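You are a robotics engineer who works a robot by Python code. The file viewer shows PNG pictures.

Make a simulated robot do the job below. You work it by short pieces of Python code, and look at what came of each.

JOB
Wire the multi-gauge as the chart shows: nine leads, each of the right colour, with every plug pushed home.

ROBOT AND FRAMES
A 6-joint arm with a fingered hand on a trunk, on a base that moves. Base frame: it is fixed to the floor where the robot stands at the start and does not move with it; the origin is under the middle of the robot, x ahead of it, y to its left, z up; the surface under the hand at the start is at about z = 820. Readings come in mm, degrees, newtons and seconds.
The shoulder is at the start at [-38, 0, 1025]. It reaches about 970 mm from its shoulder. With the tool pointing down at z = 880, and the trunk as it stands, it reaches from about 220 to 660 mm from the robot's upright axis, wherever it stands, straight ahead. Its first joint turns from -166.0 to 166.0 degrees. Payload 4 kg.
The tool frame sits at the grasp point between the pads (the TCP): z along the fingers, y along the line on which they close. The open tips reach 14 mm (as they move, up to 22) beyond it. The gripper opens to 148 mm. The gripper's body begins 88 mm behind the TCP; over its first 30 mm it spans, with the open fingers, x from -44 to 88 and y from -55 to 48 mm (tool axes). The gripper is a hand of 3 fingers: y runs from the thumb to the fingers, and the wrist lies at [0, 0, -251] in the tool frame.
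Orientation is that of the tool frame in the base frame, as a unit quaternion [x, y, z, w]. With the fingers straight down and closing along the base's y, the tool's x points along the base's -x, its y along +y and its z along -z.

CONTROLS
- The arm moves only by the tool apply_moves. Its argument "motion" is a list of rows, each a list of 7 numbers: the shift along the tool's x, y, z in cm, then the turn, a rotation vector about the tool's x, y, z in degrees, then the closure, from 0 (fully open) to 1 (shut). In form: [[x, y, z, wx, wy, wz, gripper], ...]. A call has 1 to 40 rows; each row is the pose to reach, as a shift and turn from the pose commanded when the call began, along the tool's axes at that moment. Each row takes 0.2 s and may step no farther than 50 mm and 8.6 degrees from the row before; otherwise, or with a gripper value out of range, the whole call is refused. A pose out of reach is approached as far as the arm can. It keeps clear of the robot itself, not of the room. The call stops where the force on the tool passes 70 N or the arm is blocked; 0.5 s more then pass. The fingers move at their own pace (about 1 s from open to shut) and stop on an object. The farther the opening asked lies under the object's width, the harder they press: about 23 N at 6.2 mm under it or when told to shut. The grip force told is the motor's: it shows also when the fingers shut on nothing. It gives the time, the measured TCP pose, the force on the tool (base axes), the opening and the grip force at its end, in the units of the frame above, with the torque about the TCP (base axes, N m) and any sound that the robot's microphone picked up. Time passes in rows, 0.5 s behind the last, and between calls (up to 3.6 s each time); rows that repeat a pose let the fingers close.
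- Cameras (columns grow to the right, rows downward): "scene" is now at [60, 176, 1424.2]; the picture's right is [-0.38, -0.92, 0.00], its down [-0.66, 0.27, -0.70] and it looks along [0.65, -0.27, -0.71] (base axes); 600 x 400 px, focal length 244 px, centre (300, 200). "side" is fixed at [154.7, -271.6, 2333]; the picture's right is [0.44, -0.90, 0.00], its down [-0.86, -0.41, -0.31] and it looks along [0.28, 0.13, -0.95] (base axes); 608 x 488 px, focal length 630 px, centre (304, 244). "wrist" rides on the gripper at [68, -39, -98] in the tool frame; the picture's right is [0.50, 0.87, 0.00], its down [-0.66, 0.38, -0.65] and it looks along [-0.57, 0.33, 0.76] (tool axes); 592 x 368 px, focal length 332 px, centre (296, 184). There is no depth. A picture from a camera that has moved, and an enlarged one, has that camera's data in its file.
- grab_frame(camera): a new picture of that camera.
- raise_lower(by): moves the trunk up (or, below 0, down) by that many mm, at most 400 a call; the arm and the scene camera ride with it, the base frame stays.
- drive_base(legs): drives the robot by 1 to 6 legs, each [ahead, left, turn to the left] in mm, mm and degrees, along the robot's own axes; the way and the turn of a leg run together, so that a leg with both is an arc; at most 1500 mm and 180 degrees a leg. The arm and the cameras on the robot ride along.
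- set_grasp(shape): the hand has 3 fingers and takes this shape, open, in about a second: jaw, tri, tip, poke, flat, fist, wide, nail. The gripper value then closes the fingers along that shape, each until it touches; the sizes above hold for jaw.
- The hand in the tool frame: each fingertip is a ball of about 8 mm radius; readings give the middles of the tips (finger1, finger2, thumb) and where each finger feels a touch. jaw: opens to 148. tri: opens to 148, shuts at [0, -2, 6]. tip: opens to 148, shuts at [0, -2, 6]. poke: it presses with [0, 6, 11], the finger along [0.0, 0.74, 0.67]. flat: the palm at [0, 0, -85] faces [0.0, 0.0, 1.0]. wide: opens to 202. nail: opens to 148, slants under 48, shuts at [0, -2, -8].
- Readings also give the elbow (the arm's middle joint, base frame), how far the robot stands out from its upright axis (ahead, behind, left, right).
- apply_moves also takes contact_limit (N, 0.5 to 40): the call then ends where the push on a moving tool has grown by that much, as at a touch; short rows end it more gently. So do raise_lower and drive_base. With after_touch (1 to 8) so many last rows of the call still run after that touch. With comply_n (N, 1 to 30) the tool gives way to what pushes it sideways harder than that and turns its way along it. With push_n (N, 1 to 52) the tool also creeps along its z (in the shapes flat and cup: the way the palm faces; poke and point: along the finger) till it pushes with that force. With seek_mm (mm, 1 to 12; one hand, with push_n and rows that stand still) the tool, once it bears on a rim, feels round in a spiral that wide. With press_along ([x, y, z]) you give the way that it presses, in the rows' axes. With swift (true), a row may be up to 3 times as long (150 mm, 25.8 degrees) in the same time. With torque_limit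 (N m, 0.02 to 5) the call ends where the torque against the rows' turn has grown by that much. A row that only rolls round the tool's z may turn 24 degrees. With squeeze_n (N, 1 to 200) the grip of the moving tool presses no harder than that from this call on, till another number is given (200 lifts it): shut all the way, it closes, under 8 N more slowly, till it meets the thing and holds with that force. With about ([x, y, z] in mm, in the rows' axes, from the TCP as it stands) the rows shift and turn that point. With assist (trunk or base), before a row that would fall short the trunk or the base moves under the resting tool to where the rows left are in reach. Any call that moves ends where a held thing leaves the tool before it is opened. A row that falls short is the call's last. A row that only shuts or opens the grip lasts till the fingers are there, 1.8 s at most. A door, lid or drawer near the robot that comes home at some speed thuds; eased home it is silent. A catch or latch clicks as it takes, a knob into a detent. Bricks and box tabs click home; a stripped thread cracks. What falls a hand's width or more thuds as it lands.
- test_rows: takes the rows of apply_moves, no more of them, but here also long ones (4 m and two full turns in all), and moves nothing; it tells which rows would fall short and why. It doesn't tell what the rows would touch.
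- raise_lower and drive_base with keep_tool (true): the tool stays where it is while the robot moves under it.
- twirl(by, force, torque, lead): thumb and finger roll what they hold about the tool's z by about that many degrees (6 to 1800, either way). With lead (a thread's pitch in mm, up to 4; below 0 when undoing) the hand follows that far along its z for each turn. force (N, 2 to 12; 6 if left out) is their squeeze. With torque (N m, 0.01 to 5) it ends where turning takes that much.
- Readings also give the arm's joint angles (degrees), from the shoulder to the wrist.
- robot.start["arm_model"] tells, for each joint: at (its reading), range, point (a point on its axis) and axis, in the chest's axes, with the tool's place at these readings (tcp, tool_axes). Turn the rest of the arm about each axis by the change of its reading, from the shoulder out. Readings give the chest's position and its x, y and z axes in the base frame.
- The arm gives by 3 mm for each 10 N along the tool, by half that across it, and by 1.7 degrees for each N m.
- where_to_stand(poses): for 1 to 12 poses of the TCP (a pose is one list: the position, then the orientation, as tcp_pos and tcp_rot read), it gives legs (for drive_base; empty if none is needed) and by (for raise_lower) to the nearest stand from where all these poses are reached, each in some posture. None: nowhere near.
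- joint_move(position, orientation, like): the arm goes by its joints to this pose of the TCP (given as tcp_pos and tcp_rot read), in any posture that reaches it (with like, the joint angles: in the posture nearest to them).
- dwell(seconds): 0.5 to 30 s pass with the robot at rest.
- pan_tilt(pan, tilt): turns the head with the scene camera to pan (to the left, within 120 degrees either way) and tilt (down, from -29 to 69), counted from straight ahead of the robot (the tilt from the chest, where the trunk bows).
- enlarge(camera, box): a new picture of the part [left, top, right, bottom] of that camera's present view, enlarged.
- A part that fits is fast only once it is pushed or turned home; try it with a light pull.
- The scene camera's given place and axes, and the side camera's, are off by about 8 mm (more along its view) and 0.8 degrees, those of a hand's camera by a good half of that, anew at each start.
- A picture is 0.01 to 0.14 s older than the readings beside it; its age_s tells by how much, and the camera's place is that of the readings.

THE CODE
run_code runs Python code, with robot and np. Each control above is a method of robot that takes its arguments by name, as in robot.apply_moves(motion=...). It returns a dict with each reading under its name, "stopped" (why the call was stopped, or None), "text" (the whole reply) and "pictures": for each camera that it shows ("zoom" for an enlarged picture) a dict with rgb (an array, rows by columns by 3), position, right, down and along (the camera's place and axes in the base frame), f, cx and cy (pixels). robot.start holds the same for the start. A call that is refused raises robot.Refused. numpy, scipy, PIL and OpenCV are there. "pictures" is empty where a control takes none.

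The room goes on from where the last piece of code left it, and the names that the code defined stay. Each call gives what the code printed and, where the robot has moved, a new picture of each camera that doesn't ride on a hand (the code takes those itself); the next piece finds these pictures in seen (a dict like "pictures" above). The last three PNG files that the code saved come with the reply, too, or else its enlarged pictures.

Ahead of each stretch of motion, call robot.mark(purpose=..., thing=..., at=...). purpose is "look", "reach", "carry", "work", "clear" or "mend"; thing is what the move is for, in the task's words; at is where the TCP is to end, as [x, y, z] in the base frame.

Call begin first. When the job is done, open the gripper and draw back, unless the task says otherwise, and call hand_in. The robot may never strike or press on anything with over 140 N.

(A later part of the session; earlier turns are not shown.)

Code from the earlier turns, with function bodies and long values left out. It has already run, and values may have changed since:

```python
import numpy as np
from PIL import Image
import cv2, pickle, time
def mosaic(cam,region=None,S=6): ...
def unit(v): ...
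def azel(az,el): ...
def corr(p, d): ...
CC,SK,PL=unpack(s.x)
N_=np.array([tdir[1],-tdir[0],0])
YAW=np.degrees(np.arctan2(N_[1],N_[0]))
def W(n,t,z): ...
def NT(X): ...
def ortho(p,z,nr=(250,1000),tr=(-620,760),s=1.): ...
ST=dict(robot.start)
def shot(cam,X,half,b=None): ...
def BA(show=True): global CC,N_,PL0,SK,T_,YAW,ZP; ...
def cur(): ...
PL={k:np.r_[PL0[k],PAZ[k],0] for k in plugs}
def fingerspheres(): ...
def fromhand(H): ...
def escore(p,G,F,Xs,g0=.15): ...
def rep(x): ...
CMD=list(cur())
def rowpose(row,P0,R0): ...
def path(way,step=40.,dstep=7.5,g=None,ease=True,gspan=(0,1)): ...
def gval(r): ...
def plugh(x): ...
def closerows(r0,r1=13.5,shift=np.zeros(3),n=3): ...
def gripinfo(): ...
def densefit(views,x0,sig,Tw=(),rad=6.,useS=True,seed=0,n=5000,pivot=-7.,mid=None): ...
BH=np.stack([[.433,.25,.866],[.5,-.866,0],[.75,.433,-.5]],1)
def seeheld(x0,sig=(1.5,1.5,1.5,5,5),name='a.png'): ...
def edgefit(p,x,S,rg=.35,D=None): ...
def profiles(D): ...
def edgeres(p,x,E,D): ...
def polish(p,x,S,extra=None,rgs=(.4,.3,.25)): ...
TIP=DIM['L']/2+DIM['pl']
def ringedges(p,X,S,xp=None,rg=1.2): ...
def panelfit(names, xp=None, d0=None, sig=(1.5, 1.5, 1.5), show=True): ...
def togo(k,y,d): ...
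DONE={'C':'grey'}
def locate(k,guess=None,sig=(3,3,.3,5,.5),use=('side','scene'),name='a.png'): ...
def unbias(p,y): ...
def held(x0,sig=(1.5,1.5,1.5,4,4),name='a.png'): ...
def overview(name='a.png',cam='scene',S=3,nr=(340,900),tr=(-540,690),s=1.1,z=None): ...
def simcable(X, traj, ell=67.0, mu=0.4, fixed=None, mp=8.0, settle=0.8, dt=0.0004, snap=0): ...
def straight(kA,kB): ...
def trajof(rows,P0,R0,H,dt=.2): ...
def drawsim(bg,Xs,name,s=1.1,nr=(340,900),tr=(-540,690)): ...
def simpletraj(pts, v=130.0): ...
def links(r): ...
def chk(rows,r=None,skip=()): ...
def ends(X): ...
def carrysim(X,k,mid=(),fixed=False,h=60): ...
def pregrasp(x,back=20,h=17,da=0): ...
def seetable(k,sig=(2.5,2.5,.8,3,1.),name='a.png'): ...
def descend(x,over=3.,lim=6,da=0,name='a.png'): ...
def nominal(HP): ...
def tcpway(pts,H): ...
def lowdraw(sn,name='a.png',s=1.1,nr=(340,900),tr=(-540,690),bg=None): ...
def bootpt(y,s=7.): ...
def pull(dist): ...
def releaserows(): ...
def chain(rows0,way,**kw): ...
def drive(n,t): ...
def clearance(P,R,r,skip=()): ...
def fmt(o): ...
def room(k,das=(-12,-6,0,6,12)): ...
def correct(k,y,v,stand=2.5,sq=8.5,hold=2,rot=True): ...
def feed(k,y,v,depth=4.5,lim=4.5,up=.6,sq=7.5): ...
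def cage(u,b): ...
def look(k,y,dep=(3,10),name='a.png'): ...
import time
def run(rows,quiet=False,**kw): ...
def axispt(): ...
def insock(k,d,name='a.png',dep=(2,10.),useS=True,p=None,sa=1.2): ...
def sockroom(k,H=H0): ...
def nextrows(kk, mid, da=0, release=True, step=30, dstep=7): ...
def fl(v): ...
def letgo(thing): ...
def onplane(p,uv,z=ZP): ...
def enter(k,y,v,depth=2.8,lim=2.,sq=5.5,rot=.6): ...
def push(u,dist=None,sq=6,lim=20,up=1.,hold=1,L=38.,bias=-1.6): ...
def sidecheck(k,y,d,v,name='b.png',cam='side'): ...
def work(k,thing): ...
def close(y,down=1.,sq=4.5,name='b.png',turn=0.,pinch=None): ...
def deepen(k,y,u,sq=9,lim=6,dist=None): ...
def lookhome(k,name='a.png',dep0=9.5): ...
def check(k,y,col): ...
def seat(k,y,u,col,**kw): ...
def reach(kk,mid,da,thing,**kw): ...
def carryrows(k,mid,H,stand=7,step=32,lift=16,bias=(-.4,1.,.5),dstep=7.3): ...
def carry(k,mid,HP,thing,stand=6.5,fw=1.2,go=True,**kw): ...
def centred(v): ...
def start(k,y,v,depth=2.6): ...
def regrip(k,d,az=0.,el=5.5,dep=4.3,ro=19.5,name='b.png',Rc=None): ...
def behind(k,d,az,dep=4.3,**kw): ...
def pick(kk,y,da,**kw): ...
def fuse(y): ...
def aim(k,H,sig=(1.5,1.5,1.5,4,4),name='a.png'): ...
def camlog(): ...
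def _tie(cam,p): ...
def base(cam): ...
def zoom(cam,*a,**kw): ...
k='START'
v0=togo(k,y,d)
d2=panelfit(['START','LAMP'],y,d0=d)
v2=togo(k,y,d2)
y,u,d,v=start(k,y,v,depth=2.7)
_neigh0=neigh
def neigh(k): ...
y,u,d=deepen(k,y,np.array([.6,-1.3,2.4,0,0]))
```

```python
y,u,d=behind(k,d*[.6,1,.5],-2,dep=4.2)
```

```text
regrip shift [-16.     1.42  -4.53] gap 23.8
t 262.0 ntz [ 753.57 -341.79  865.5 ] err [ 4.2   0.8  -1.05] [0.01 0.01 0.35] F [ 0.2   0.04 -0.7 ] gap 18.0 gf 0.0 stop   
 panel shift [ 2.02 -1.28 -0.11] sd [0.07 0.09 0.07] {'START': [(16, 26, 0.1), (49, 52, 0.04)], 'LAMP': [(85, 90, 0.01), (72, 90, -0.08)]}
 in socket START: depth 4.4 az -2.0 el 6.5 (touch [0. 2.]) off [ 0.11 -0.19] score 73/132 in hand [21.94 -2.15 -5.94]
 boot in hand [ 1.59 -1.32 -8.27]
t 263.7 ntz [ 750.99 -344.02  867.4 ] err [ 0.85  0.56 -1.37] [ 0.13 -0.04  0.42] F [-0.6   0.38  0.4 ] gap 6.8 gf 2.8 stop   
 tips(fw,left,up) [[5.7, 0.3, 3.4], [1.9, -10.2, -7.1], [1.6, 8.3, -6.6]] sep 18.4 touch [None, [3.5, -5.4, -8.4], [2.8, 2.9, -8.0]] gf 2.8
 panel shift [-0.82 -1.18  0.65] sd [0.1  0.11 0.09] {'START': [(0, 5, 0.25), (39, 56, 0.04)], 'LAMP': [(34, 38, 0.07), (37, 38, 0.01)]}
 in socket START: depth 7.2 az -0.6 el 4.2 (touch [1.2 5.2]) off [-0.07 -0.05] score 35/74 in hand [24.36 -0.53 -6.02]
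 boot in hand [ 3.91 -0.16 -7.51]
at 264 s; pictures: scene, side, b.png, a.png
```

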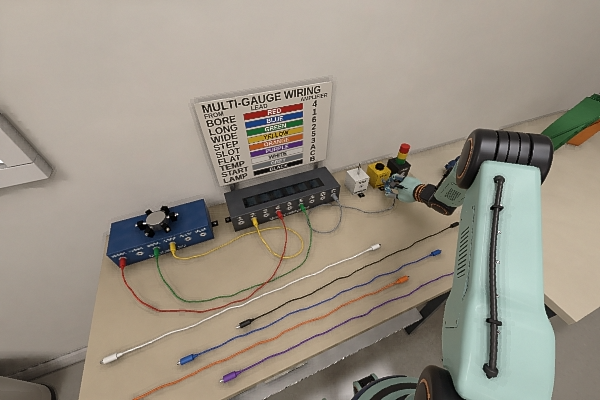

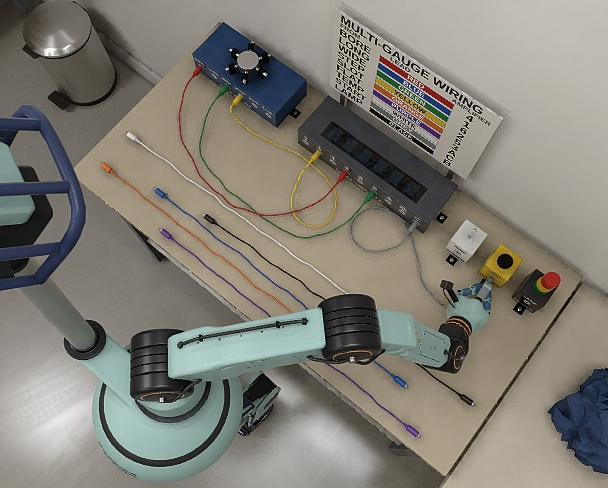

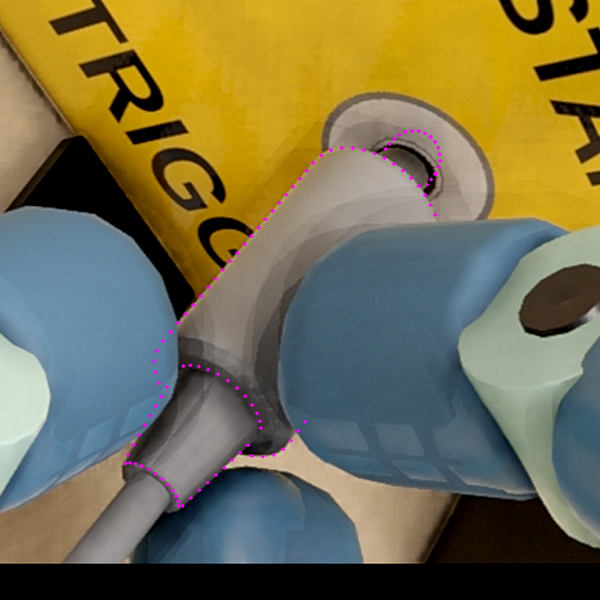

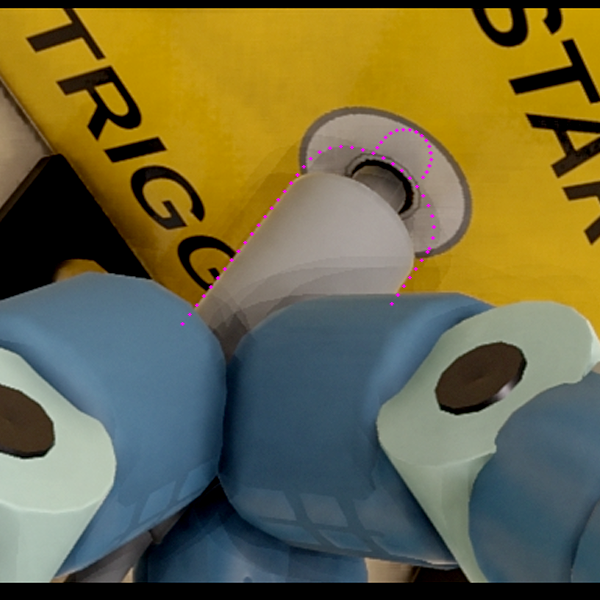

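```python
y,u=insock(k,d,'a.png',dep=(2,4.5)) 
def insock2(k,d,lo,hi,name='a.png'):
    global escore
    return insock(k,d,name,dep=(lo,hi))
print(cur()[1].T@(bootpt(y)-cur()[0])@BH); Image.fromarray(shot('scene',SK[k]-N_*20,30)['rgb']).save('b.png')
```

```text
in socket START: depth 3.4 az 0.7 el 4.7 (touch [1.2 5.2]) off [ 0.19 -0.12] score 43/73 in hand [20.59 -0.66 -6.53]
[ 0.16 -0.78 -8.19]
at 264 s; pictures: a.png, b.png
```

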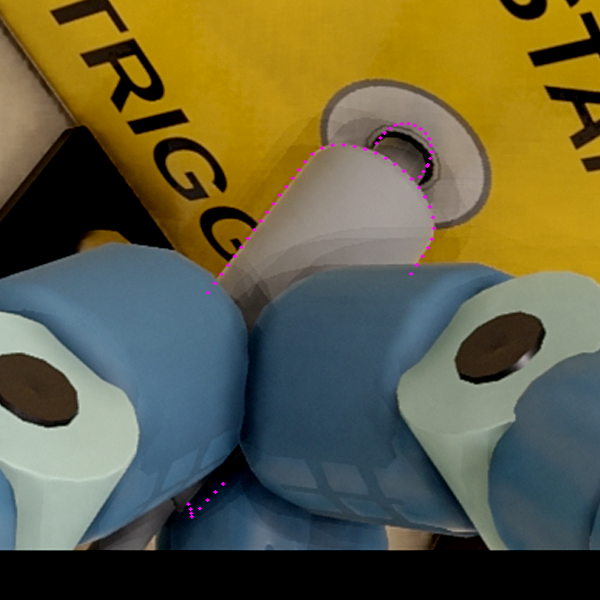

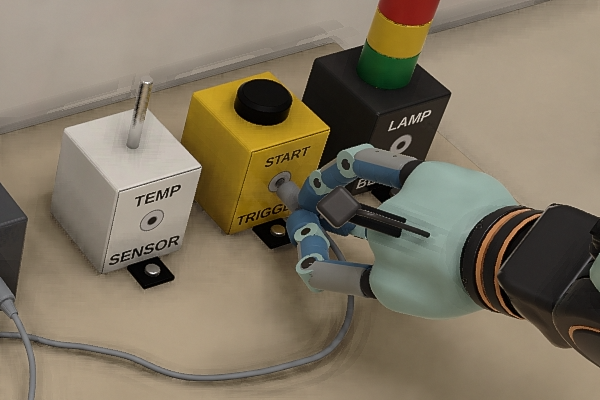

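```python
y,u,d=seat(k,y,u,'grey',bias=0.,up=.2,dist=13.8)
```

```text
t 265.6 ntz [ 758.69 -343.6   871.  ] err [-5.26  0.49 -0.42] [0.12 0.42 0.11] F [-14.98  -0.43   1.1 ] gap 6.4 gf 4.9 stop   snap
 tips(fw,left,up) [[6.3, -0.9, 1.5], [0.7, -9.1, -9.4], [1.6, 8.3, -6.6]] sep 17.4 touch [None, [7.3, -6.2, -13.4], [6.5, 6.0, -12.5]] gf 4.9
 dist 13.8 heard snap
 plug c [ 778.95 -342.87  861.43] az -4.5 el -2.7 tip [ 801.76 -344.64  860.37] sc 36.9 res 0.051 127 in hand [20.33  0.67 -9.42] [-4.56 -2.22]
 panel shift [0.34 0.06 0.37] sd [0.07 0.1  0.07] {'START': [(0, 0, None), (46, 47, -0.02)], 'LAMP': [(86, 90, 0.01), (51, 59, -0.02)]}
 in socket START: depth 9.3 az 1.2 el 6.4 (touch [0.9 9.2]) off [ 0.17 -0.16] score 33/60 in hand [ 20.04   0.2  -10.22]
t 267.3 ntz [ 754.84 -343.35  870.4 ] err [1.88 0.74 0.18] [ 0.1  -0.09  0.27] F [-0.04  0.2   1.4 ] gap 0.8 gf 6.2 stop   
 pull mean F [0.37 0.06 1.59]
 plug c [ 778.25 -344.13  861.76] az -3.4 el -1.5 tip [ 801.11 -345.49  861.17] sc 41.4 res 0.035 130 in hand [23.39 -0.91 -8.67] [-3.69 -1.57]
 panel shift [ 0.03 -1.23  0.51] sd [0.1  0.11 0.1 ] {'START': [(0, 0, None), (47, 47, -0.02)], 'LAMP': [(19, 26, 0.07), (33, 36, -0.02)]}
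 in socket START: depth 6.5 az -8.2 el -10.0 (touch [0. 2.]) off [ 0.07 -0.08] score 33/59 in hand [21.1   1.1  -5.21]
{'C': 'grey', '2': 'yellow', 'STEP': 'yellow', 'WIDE': 'green', 'BORE': 'red', '4': 'red', '6': 'green'}
at 267 s; pictures: scene, side, a.png, b.png
```

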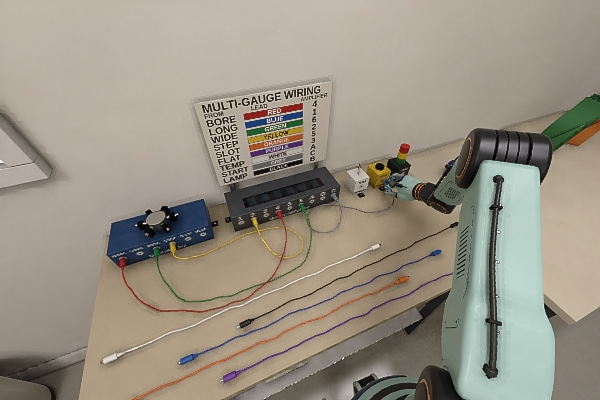

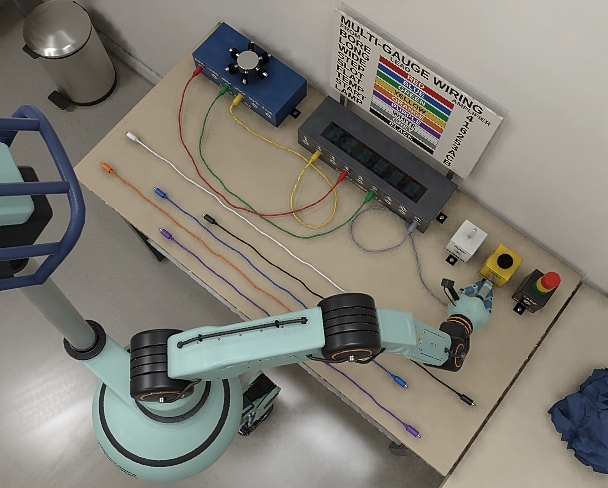

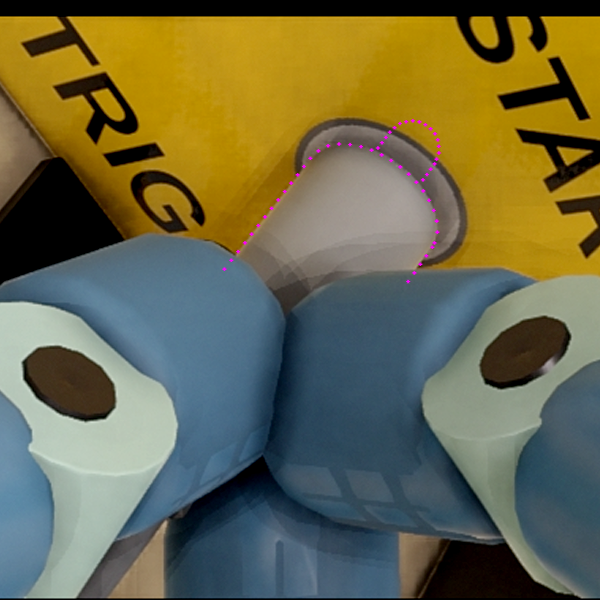

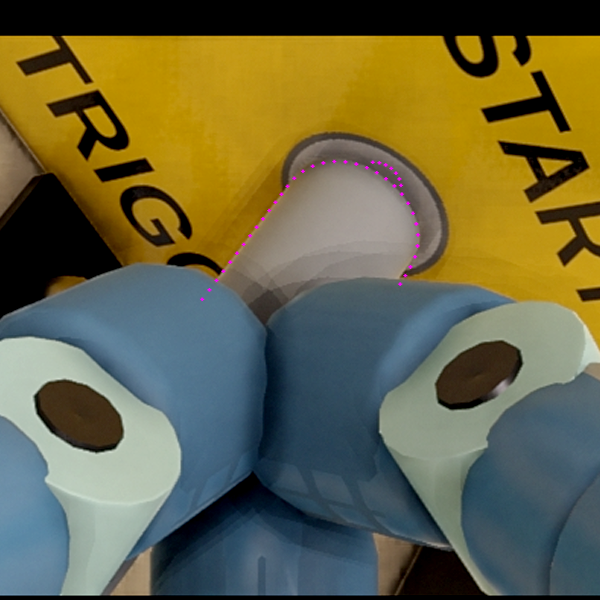

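```python
letgo('grey lead, plug in START')
def homeview(k,name='a.png',lim=5.):
    x0=np.r_[SK[k]+N_*(9.5-TIP),YAW,1.]; y=held(x0,(2,2,2,2.5,2.5),None); d0=NT(y[:3]+azel(*y[3:])*(TIP-9.5)-SK[k])
    d=panelfit(neigh(k),y,d0=d0); return insock(k,d,name,dep=(5,10))
y,u=homeview('START')
T=[shot(c,SK[s]-N_*12,24)['rgb'] for c in('side','scene') for s in('START','C')]
T=[cv2.resize(t,(500,int(500*t.shape[0]/t.shape[1])))[:330] for t in T]; Image.fromarray(np.vstack([np.hstack(T[:2]),np.hstack(T[2:])])).save('b.png')
```

```text
t 268.5 ntz [ 747.25 -344.25  896.2 ] err [ 2.29 -0.16 -0.02] [ 0.1  -0.09  0.27] F [-0.4   0.42  1.1 ] gap 26.6 gf 0.0 stop   
 plug c [ 779.7  -344.11  861.33] az -4.5 el -4.1 tip [ 802.47 -345.92  859.69] sc 61.5 res 0.042 192 in hand [ 32.39  -0.08 -34.92] [-4.79 -4.17]
 panel shift [ 0.82 -1.03  0.34] sd [0.07 0.1  0.09] {'START': [(0, 0, None), (44, 48, 0.01)], 'LAMP': [(86, 90, 0.01), (77, 90, -0.05)]}
 in socket START: depth 8.6 az -2.6 el 0.3 (touch [0. 2.]) off [ 0.09 -0.12] score 58/94 in hand [ 31.12   0.46 -34.14]
at 269 s; pictures: scene, side, a.png, b.png
```

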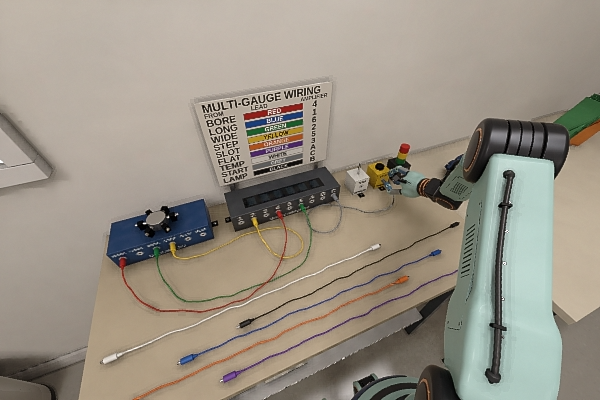

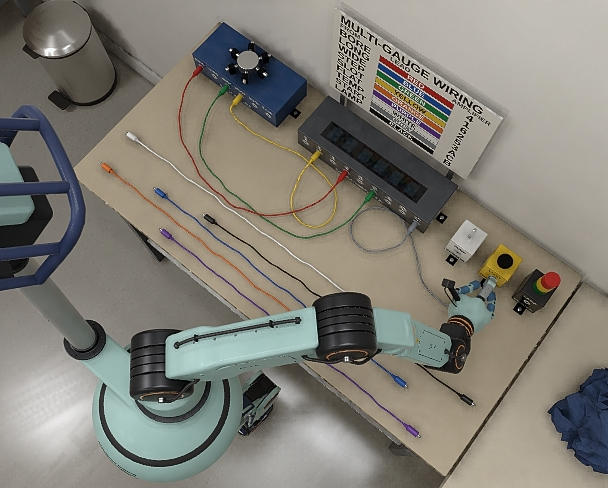

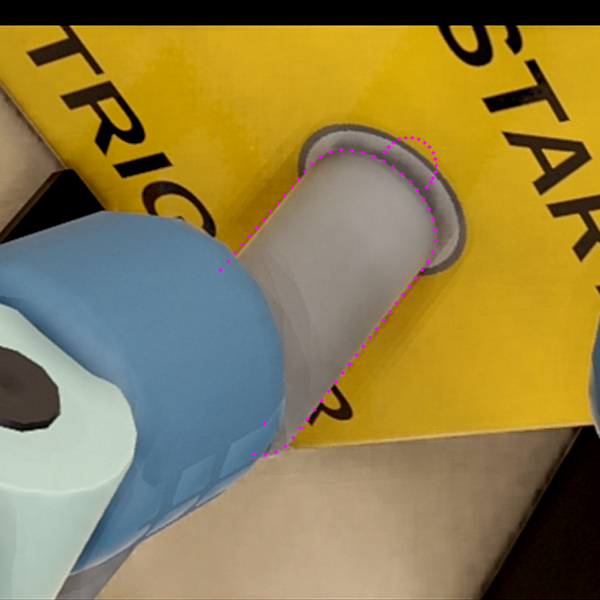

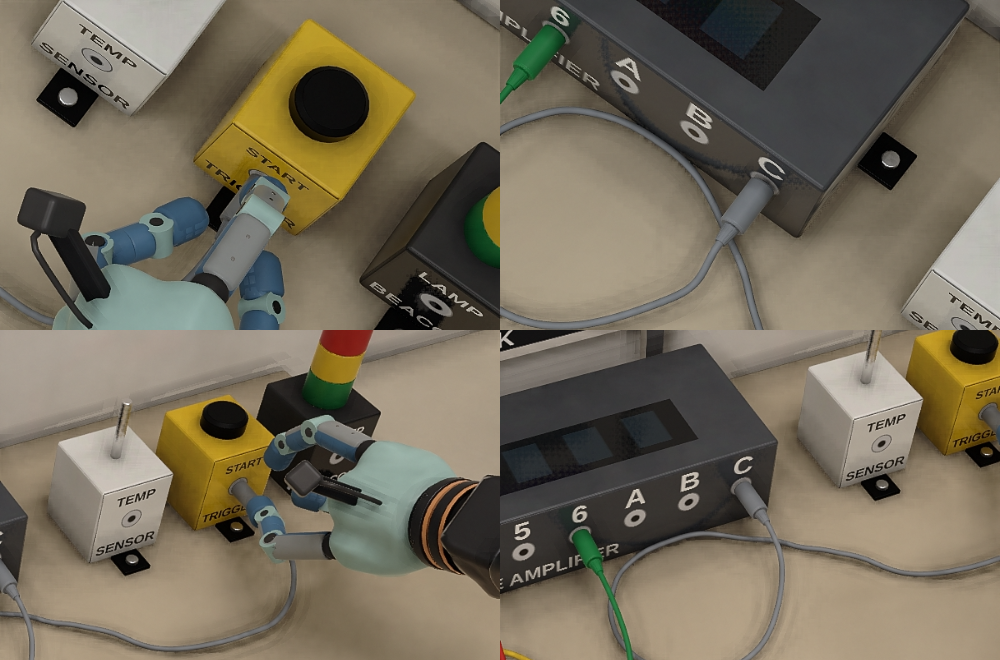

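```python
DONE['START']='grey'
BG=ortho(corr(mosaic('side',S=2),CC['side']),ZP-4,nr=(340,900),tr=(-540,690),s=1.1)
t0=time.time()
Xw1=carrysim(straight('whiteR','whiteL'),'TEMP',[(558,-175,42,-84),(600,-215,65,-58),(680,-240,72,-24),(742,-243,58,-2)])
Xw2=carrysim(Xw1[::-1],'A',[(500,440,45,95),(450,330,70,80),(450,150,90,50),(560,20,95,20),(690,-28,80,4),(742,-33,58,0)],fixed=True)
Xb1=carrysim(straight('blackR','blackL'),'LAMP',[(530,-480,42,-84),(580,-480,65,-58),(680,-455,72,-24),(742,-443,58,-2)])
Xb2=carrysim(Xb1[::-1],'B',[(490,140,45,90),(500,80,70,70),(560,-10,90,40),(690,-70,85,8),(742,-77,58,0)],fixed=True)
print(Xw1[-1],Xb1[-1],time.time()-t0)
lowdraw([Xw1,Xw2,Xb1,Xb2],'a.png')
```

```text
[535.27 441.9    7.6 ] [488.63 224.77   7.6 ] 14.138206005096436
at 269 s; pictures: a.png
```

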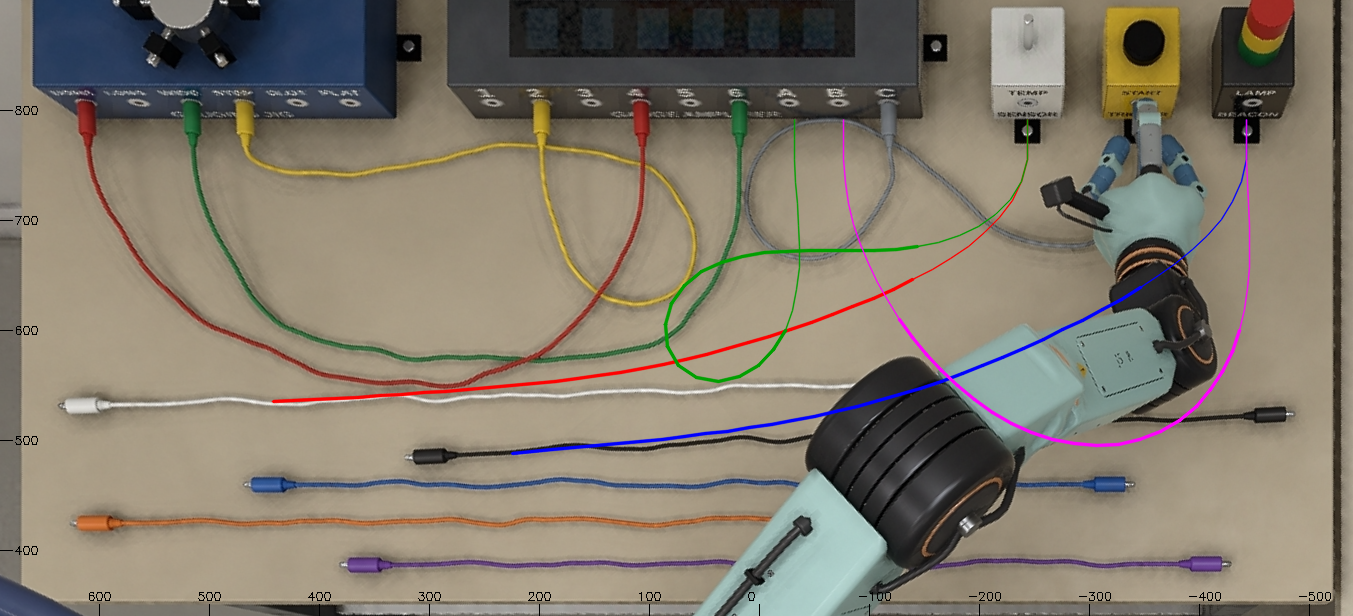

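```python
kk='whiteR'; g=PL[kk].copy(); locate(kk,g,sig=(5,5,.3,6,.5),use=('side','scene'),name='c.png'); da=-7; room(kk,(da,))
rows=nextrows(kk,[(700,-305,100,-18),(610,-175,100,-62)],da,release=False,step=40,dstep=7.5); chk(rows)
```

```text
side whiteR c [ 541.48 -155.77  828.68] az -86.7 el -0.0 tip [ 542.79 -178.63  828.68] 0.3
scene whiteR c [ 552.79 -150.63  828.63] az -88.1 el -0.0 tip [ 553.56 -173.52  828.61] 0.68
-7 {'table': (-1.8, 21)} {'table': (-3.1, 27)}
16 rows; clearance {'table': (14.7, 21, 15)} | every row is in reach
at 269 s; pictures: scene, side, c.png
```

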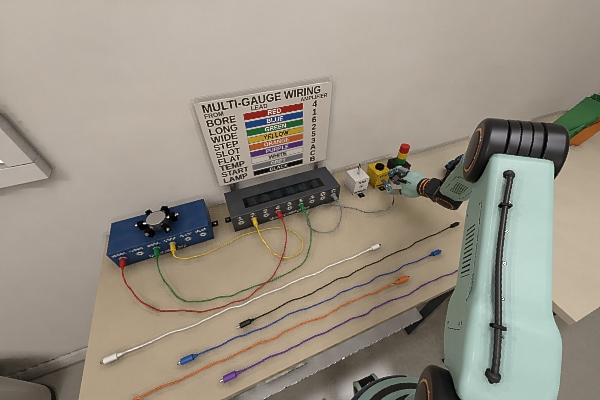

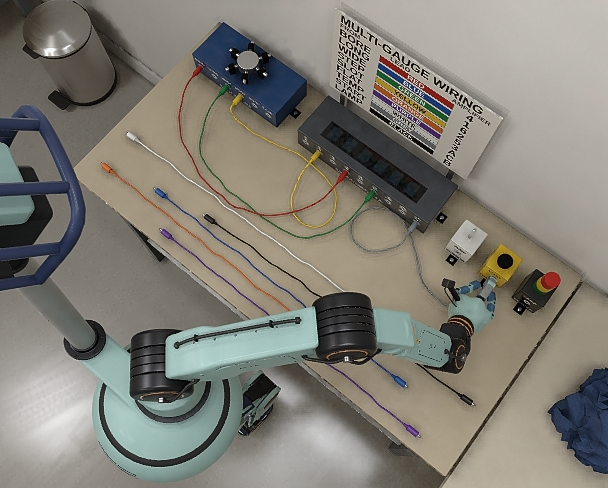

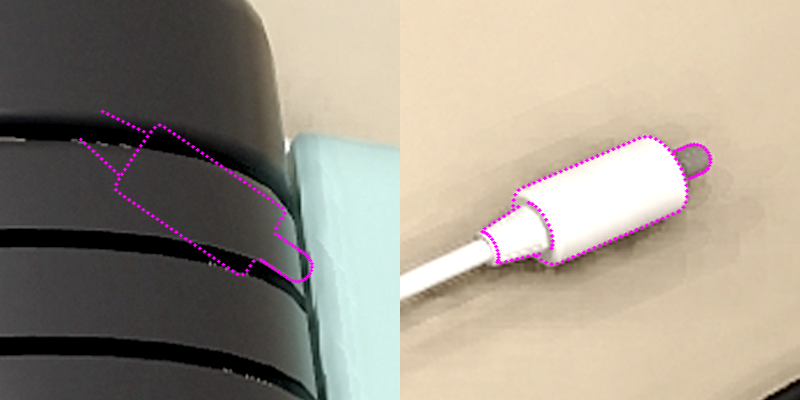

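```python
y=reach(kk,[(700,-305,100,-18),(610,-175,100,-62)],da,'white lead, right plug',step=40,dstep=7.5)
```

```text
16 rows; clearance {'table': (14.7, 21, 15)} | every row is in reach
t 272.2 ntz [ 556.93 -124.28  857.  ] err [ 2.49  1.01 -1.06] [-0.13 -0.11  0.06] F [-0.23 -0.36  0.2 ] gap 26.9 gf 0.0 stop   
 table whiteR c [ 553.73 -150.04  828.42] az -87.9 el 0.1 tip [ 554.59 -172.92  828.45] moved [ 0.93  0.6  -0.21] 0.2 sc 106.9 res 0.026 256
at 272 s; pictures: scene, side, a.png
```

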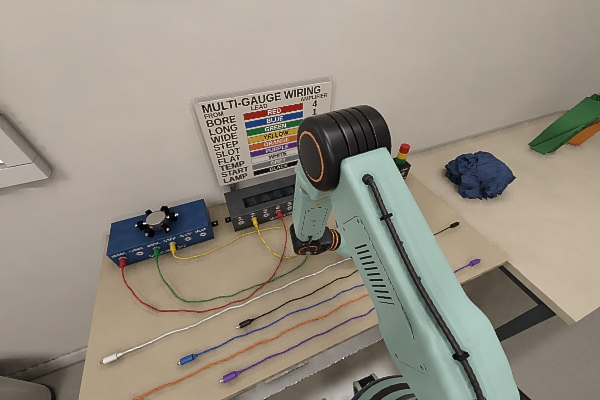

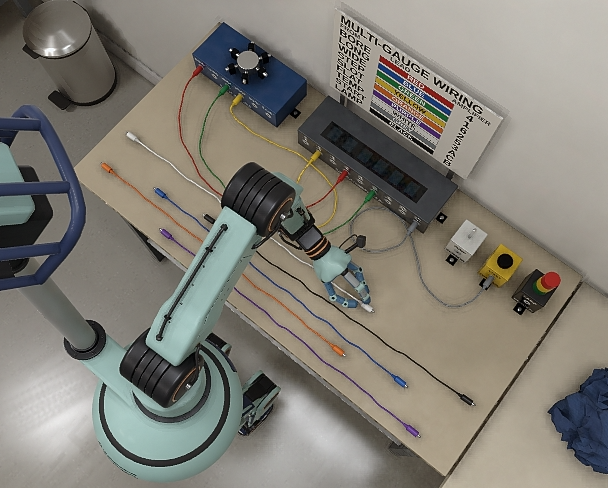

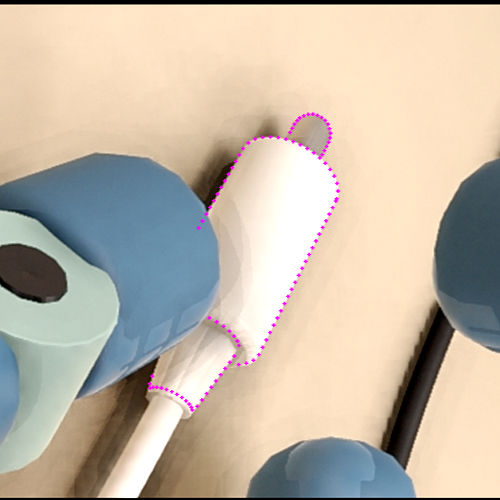

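```python
HP=pick(kk,y,da); k='TEMP'; mid=[(558,-175,42,-84),(600,-215,62,-58),(680,-240,70,-24),(742,-243,58,-2)]
rows,H,_=carry(k,mid,HP,'',go=False,bias=(-2,-.8,-.5))
```

```text
t 274.1 ntz [ 552.13 -145.58  840.2 ] err [1.05 0.06 0.05] [-0.17 -0.2  -0.11] F [-0.09  0.39  2.3 ] gap 27.4 gf 0.0 stop   
 tips(fw,left,up) [[15.5, -0.6, 14.9], [0.9, -18.4, -11.6], [0.2, 17.8, -11.7]] sep 36.2 touch [None, [-17.6, -33.3, -20.0], [5.7, 17.6, -20.5]] gf 0.0
 at table c [ 552.93 -151.27  828.4 ] az -87.8 el -0.1 tip [ 553.83 -174.15  828.37] sc 123.5 0.037 287 in hand [  5.57   1.24 -11.82] [ 7.19 -0.28]
 above axis [0.2 0.1] shift 0.8 -0.1
t 275.5 ntz [ 552.6  -144.03  837.5 ] err [ 0.53 -0.24  1.71] [-0.17 -0.2  -0.11] F [2.15 0.49 6.  ] gap 18.7 gf 4.9 stop   
 tips(fw,left,up) [[7.6, 0.2, 7.5], [1.6, -13.5, -6.7], [0.3, 11.8, -7.7]] sep 25.3 touch [None, [0.2, -7.7, -8.1], [4.0, 9.3, -13.9]] gf 4.9
 plug c [ 552.34 -151.1   829.56] az -87.8 el 0.1 tip [ 553.22 -173.99  829.58] sc 88.4 res 0.027 207 in hand [ 7.04  0.32 -7.96] [ 7.13 -0.12]
16 rows; clearance {'table': (6.4, 27, 0)} | every row is in reach
not run
at 276 s; pictures: scene, side, a.png, b.png
```

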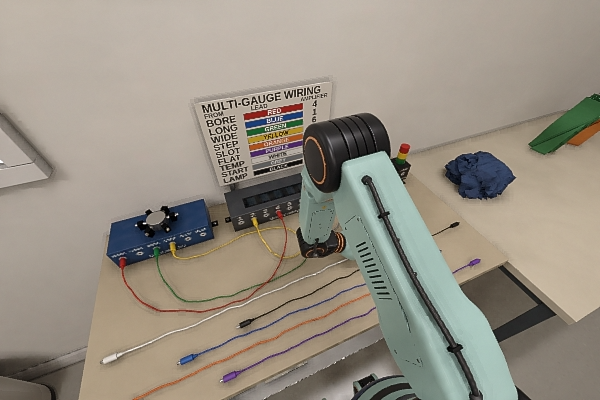

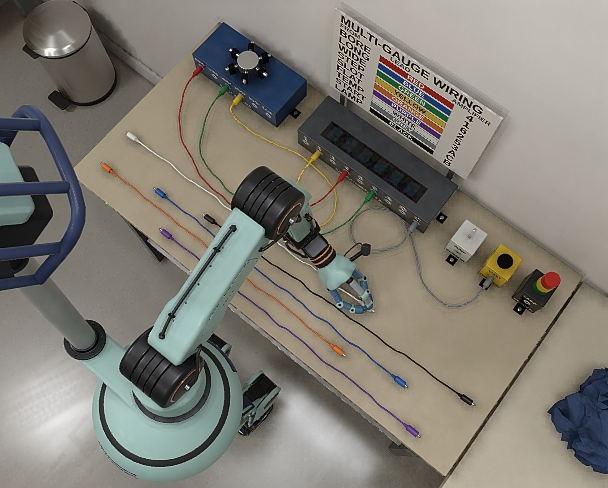

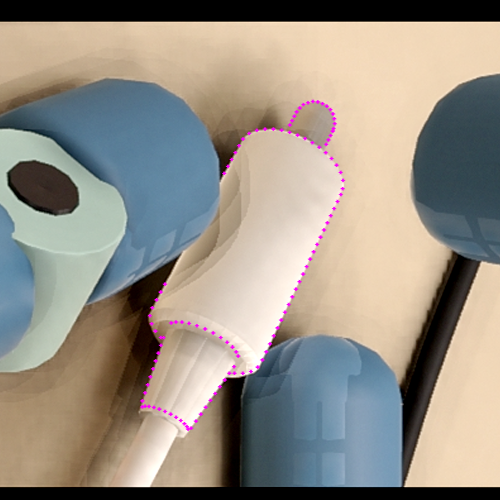

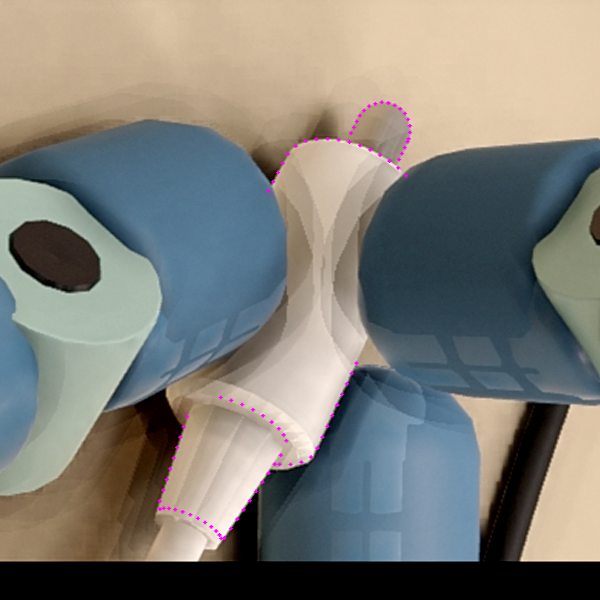

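```python
def carry(k,mid,HP,thing,stand=6.5,fw=1.2,go=True,**kw):
    h=HP[0]@BH; H=(BH@np.array([h[0]+fw,h[1]-.8,-10.]),unit(HP[1]*.9+BH[:,0]*.1+BH[:,2]*.04))
    rows=carryrows(k,mid,H,stand,**kw); chk(rows)
    if not go or 'every row is in reach' not in robot.test_rows(motion=rows)['text']: print('not run'); return rows,H,None
    robot.mark(purpose='carry',thing=thing,at=fl(rowpose(rows[-1],*CMD)[0]))
    r=run(rows); gripinfo(); y,d,v=aim(k,H,sig=(2,1.5,1.5,4,4))
    try: sidecheck(k,y,d,v)
    except Exception as e: print('side',e)
    return y,d,v
y,d,v=carry(k,mid,HP,'white lead, right plug to TEMP',bias=(-2,-.8,0))
```

```text
16 rows; clearance {'table': (6.4, 27, 0)} | every row is in reach
t 279.2 ntz [ 755.91 -243.42  870.5 ] err [ 3.2  -0.47 -1.76] [-0.12  0.11 -0.02] F [0.32 0.38 0.6 ] gap 15.0 gf 3.0 stop   
 tips(fw,left,up) [[8.7, 0.0, 6.3], [1.3, -13.6, -8.3], [0.4, 13.6, -8.8]] sep 27.2 touch [None, [1.2, -6.1, -8.7], [0.8, 5.9, -9.7]] gf 3.0
 plug c [ 764.04 -245.04  860.23] az -2.2 el 2.7 tip [ 786.9  -245.92  861.32] sc 73.1 res 0.071 212 in hand [ 8.66 -0.65 -9.93] [4.24 5.01]
 panel shift [ 1.13 -2.51 -0.07] sd [0.29 0.26 0.32] {'TEMP': [(80, 90, 0.04), (90, 90, -0.02)]}
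 fingers say [0.3 0.6] shift along sight -0.4
 to go [ 6.3  -0.37  0.25]
 side: sock 0.94 plug 60.8 222 v [ 3.95 -0.22 -0.54] joint [4.87 0.38 1.24] misfit [-1.41 -0.59 -0.55]
at 279 s; pictures: scene, side, a.png, b.png
```

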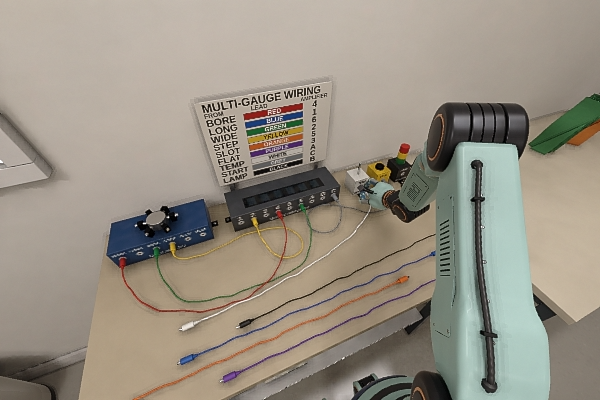

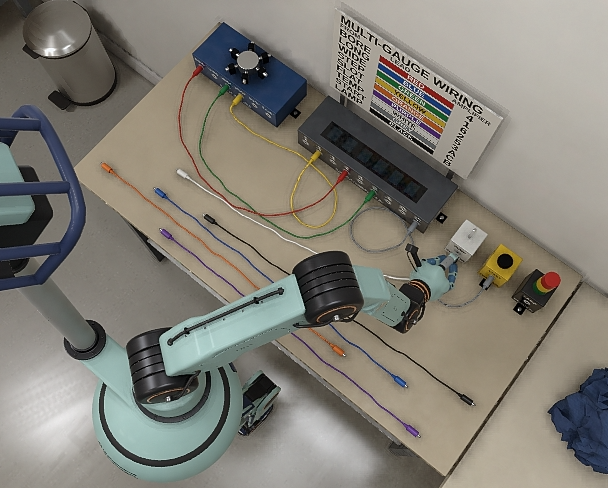

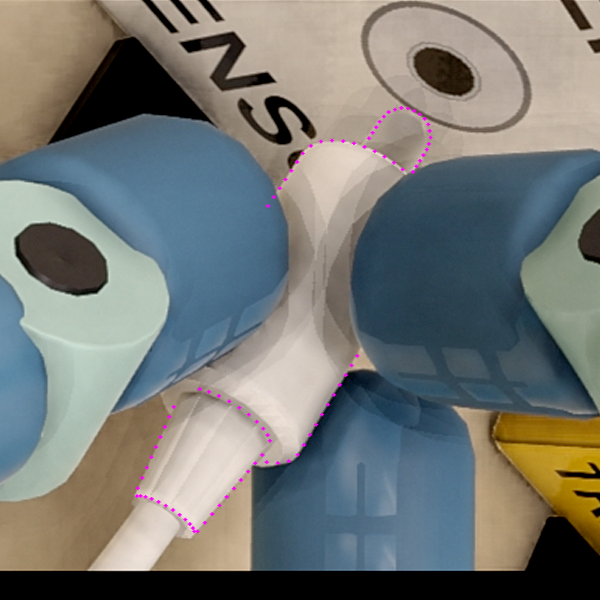

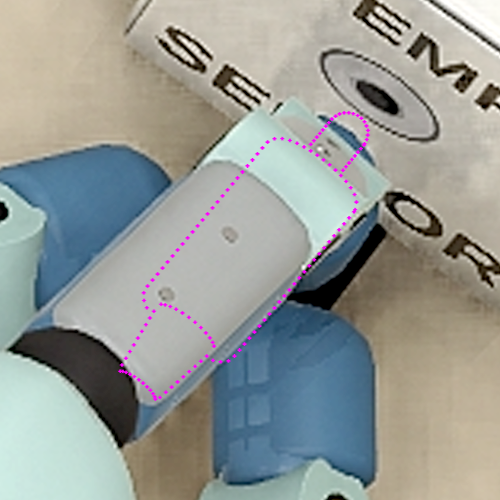

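```python
work(k,'white lead, push plug into TEMP'); y,u,d,v=start(k,y,np.array([6.2,-.3,.3]),depth=3.1)
```

```text
t 280.6 ntz [ 763.3  -242.56  871.6 ] err [ 1.29  0.69 -0.96] [-0.12  0.11 -0.02] F [-0.94  1.43 -1.7 ] gap 15.6 gf 3.3 stop   
 tips(fw,left,up) [[8.2, 1.4, 7.6], [1.3, -11.4, -8.1], [0.4, 13.6, -8.8]] sep 25.0 touch [None, [0.3, -5.5, -9.8], [1.3, 8.3, -10.3]] gf 3.3
 plug c [ 770.65 -243.12  861.37] az -3.0 el 1.0 tip [ 793.51 -244.33  861.77] sc 78.0 res 0.032 205 in hand [ 7.76  0.32 -9.93] [3.41 3.29]
 panel shift [ 1.   -0.65 -0.01] sd [0.37 0.32 0.44] {'TEMP': [(45, 58, 0.08), (56, 56, -0.02)]}
 to go [-0.64  0.16  0.18]
 in socket TEMP: depth 0.4 az -3.1 el 1.1 (touch [-5.7  0.9]) off [0.   0.06] score 58/96 in hand [ 7.47  0.44 -9.73]
 depth 0.5 miss 0.01 along sight -0.3
NOT deepened
at 281 s; pictures: scene, side, b.png, a.png
```

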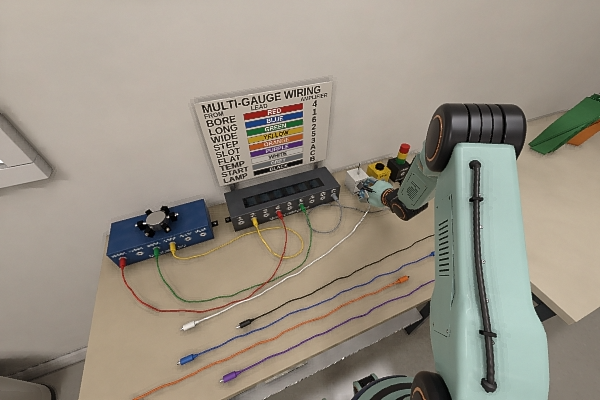

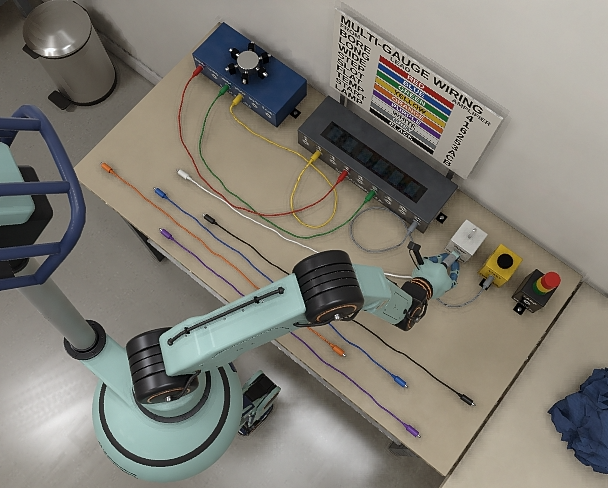

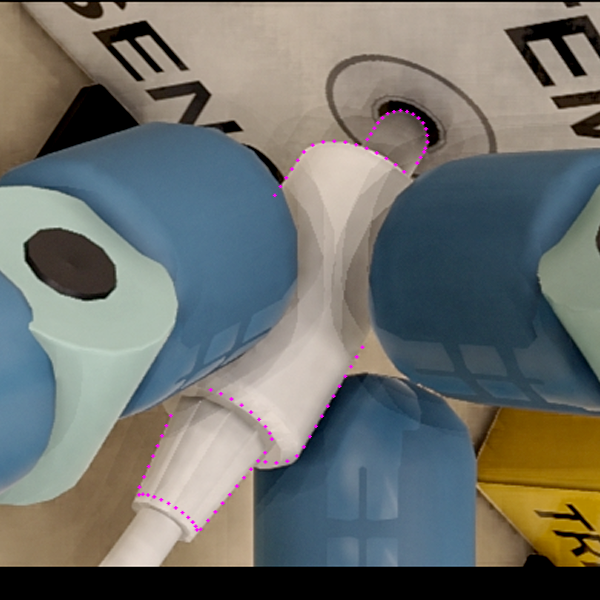

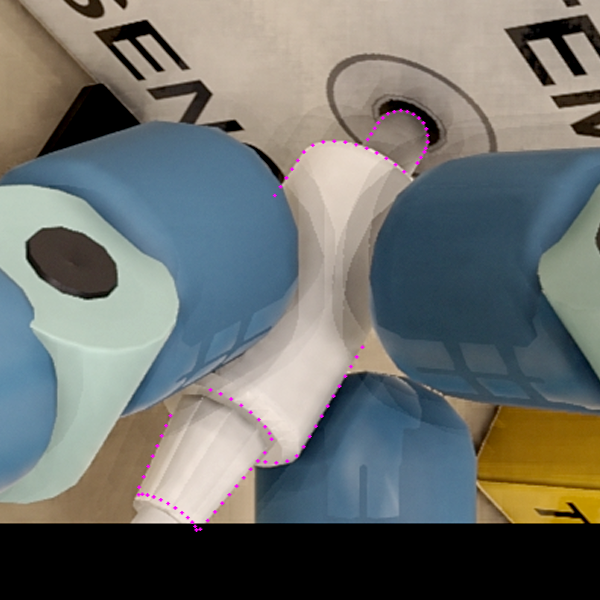

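```python
def start(k,y,v,depth=2.8):
    y,u,d,v=enter(k,y,v,depth=depth,sq=4.5); dep,miss,s=centred(v); print(' depth',round(dep,1),'miss',round(miss,2),'along sight',round(s,1))
    if dep>.3 and miss<.7 and abs(s)<1.6 and ST['gripper_force']>1.5:
        u=np.array([dep,(y[3]-YAW)*.7,y[4]*.7+.6,0,0]); y,u,d=deepen(k,y,u)
    else: print('NOT deepened')
    return y,u,d,v
y,u,d=deepen(k,y,np.array([.6,-1.,1.8,0,0]))
```

```text
t 282.7 ntz [ 766.96 -243.78  871.4 ] err [-0.   -0.28 -0.62] [-0.08  0.39 -0.03] F [-1.01  1.72 -0.1 ] gap 14.3 gf 9.0 stop stopped in row 6: the force on the tool changed by as much as was aske  
 tips(fw,left,up) [[3.2, 0.1, 3.4], [1.6, -11.3, -5.7], [1.3, 11.3, -7.9]] sep 22.6 touch [[6.6, -0.4, -3.0], [1.6, -5.6, -7.9], [0.8, 5.8, -8.7]] gf 9.0
 panel shift [-0.49 -1.93 -0.07] sd [0.42 0.38 0.52] {'TEMP': [(22, 26, 0.02), (50, 51, -0.02)]}
 in socket TEMP: depth 4.4 az -1.3 el 1.3 (touch [-4.  -2.9]) off [0.13 0.14] score 53/89 in hand [ 6.44 -0.42 -9.53]
 boot in hand [-13.93  -2.27 -10.93]
at 283 s; pictures: scene, side, a.png
```

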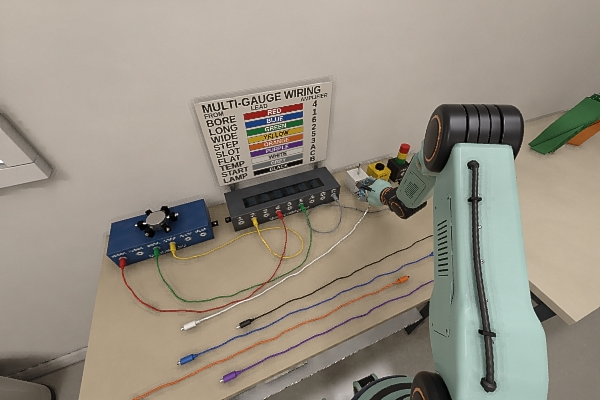

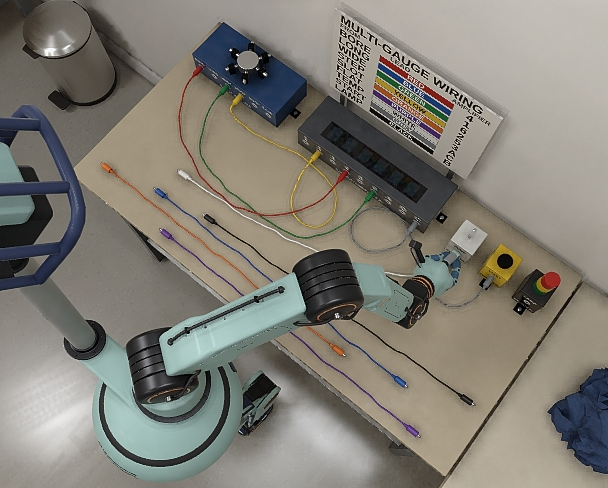

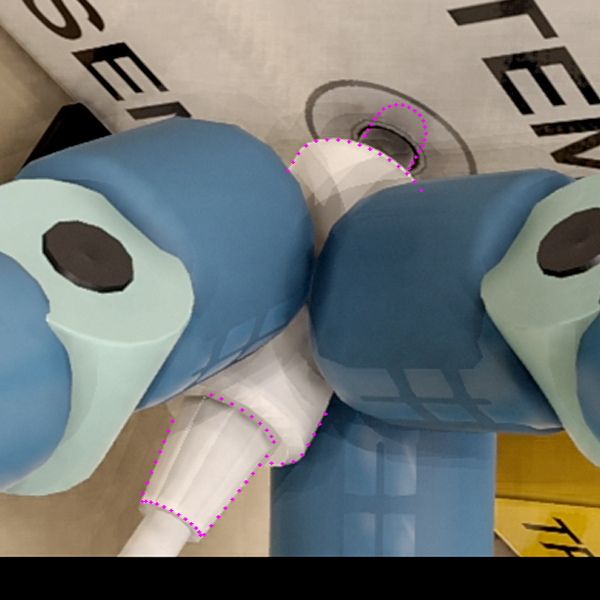

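```python
CAGE=BH@np.array([2.3,-.7,-6.4])
def behind(k,d,az,dep=4.3,**kw):
    y,u,d,b=regrip(k,d,az=az,dep=dep,**kw)
    if u[0]>2.5 and np.abs(b-[2.3,-.7,-6.4]).max()<5: cage(u,b); return look(k,y,dep=(2,u[0]+.8))
    print('NOT caged'); return y,u,d
y,u,d=behind(k,d,-2.5,dep=4.2)
```

```text
regrip shift [-15.98   0.72  -6.87] gap 24.4
t 284.2 ntz [ 750.74 -243.26  863.8 ] err [ 0.95 -0.49 -1.35] [-0.19  0.17  0.09] F [0.02 0.82 0.4 ] gap 18.4 gf 0.1 stop   
 panel shift [1.09 0.75 1.1 ] sd [0.86 0.57 0.75] {'TEMP': [(4, 12, -0.05), (5, 21, 0.02)]}
 in socket TEMP: depth 2.2 az -0.9 el 4.8 (touch [0. 2.]) off [-0.7  -0.04] score 66/133 in hand [21.62  0.09 -2.45]
 boot in hand [ 1.2   0.45 -4.23]
NOT caged
at 284 s; pictures: scene, side, b.png
```

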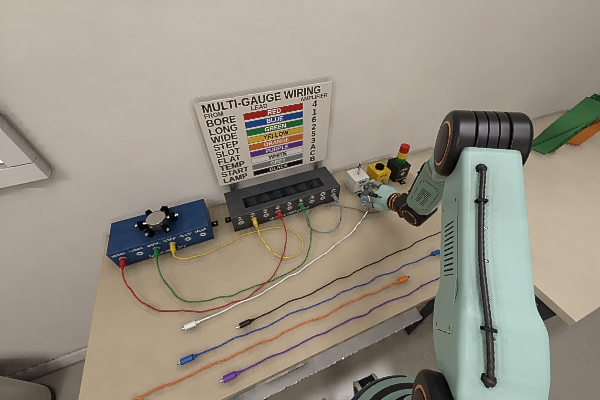

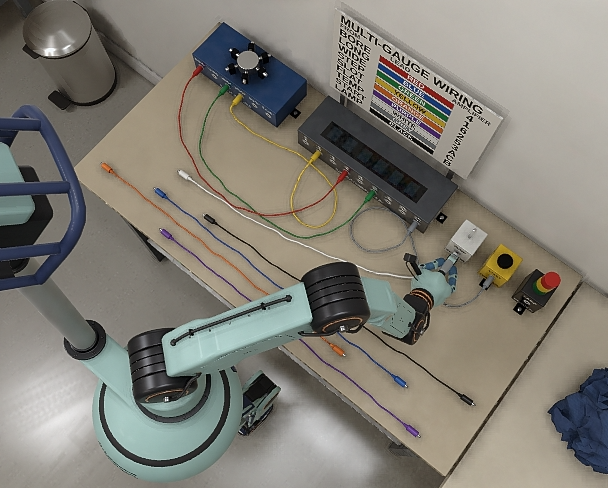

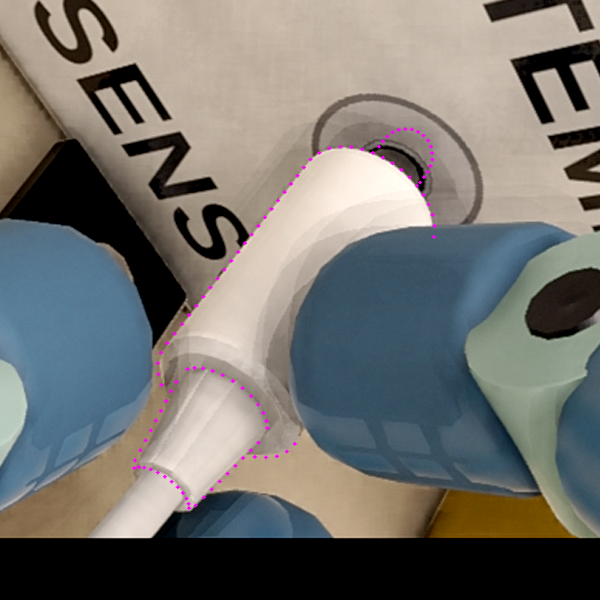

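```python
def look2(k,x0,dep0,dep,name='a.png',sig=(2,2,2,3,3)):
    y=held(x0,sig,None); d0=NT(y[:3]+azel(*y[3:])*(TIP-dep0)-SK[k]); c=[]
    for dd in(0,-1.3,1.3):
        try:
            d=panelfit(neigh(k),y,d0=d0+[dd,0,0],show=False); p=shot('wrist',SK[k],15); e=ringedges(p,SK[k]+W(*d),fingerspheres(),y,.25); c.append((sum(len(x[0]) if np.ndim(x[0])>1 else len(x[1]) for x in e),d))
        except Exception as ex: print(ex)
    n,d=max(c,key=lambda v:v[0]); d=panelfit(neigh(k),y,d0=d); y,u=insock(k,d,name,dep=dep); b=cur()[1].T@(bootpt(y)-cur()[0])@BH; print(' boot in hand',b); return y,u,d,b
y,u,d,b=look2(k,y,4.2,(2,7),'b.png')
if u[0]>3 and np.abs(b-[2.3,-.7,-6.4]).max()<4.5: cage(u,b); y,u,d,b=look2(k,y,u[0]-.3,(2,u[0]+.8))
```

```text
plug c [ 773.33 -243.81  860.36] az -0.9 el 4.4 tip [ 796.16 -244.18  862.11] sc 83.1 res 0.06 250 in hand [22.59 -0.57 -3.37] [-1.02  4.54]
 panel shift [ 0.03 -0.99 -0.37] sd [0.65 0.39 0.51] {'TEMP': [(6, 6, 0.04), (53, 54, -0.02)]}
 in socket TEMP: depth 4.9 az 0.1 el 6.0 (touch [0. 2.]) off [ 0.15 -0.14] score 77/133 in hand [23.26 -1.16 -4.16]
 boot in hand [ 2.87 -1.16 -6.35]
t 285.9 ntz [ 752.05 -242.25  866.7 ] err [ 0.18  0.92 -1.34] [-0.26  0.22 -0.08] F [-2.27  0.51 -0.5 ] gap 7.6 gf 5.3 stop   
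 tips(fw,left,up) [[9.3, -0.6, 6.3], [2.3, -8.1, -7.6], [2.9, 10.4, -7.8]] sep 18.5 touch [[8.9, 0.3, 0.4], [5.4, -4.0, -7.1], [2.5, 4.4, -6.9]] gf 5.3
 plug c [ 774.26 -243.14  860.73] az -2.4 el 2.6 tip [ 797.12 -244.09  861.75] sc 60.0 res 0.027 162 in hand [22.23 -0.83 -5.89] [-2.3   2.77]
 panel shift [ 0.86 -0.59 -0.29] sd [0.55 0.34 0.44] {'TEMP': [(6, 6, 0.06), (59, 59, -0.02)]}
 in socket TEMP: depth 4.7 az -1.7 el 3.9 (touch [-3.2  3.1]) off [ 0.13 -0.09] score 60/84 in hand [22.53 -1.15 -6.27]
 boot in hand [ 2.09 -0.58 -7.73]
at 286 s; pictures: scene, side, b.png, a.png
```

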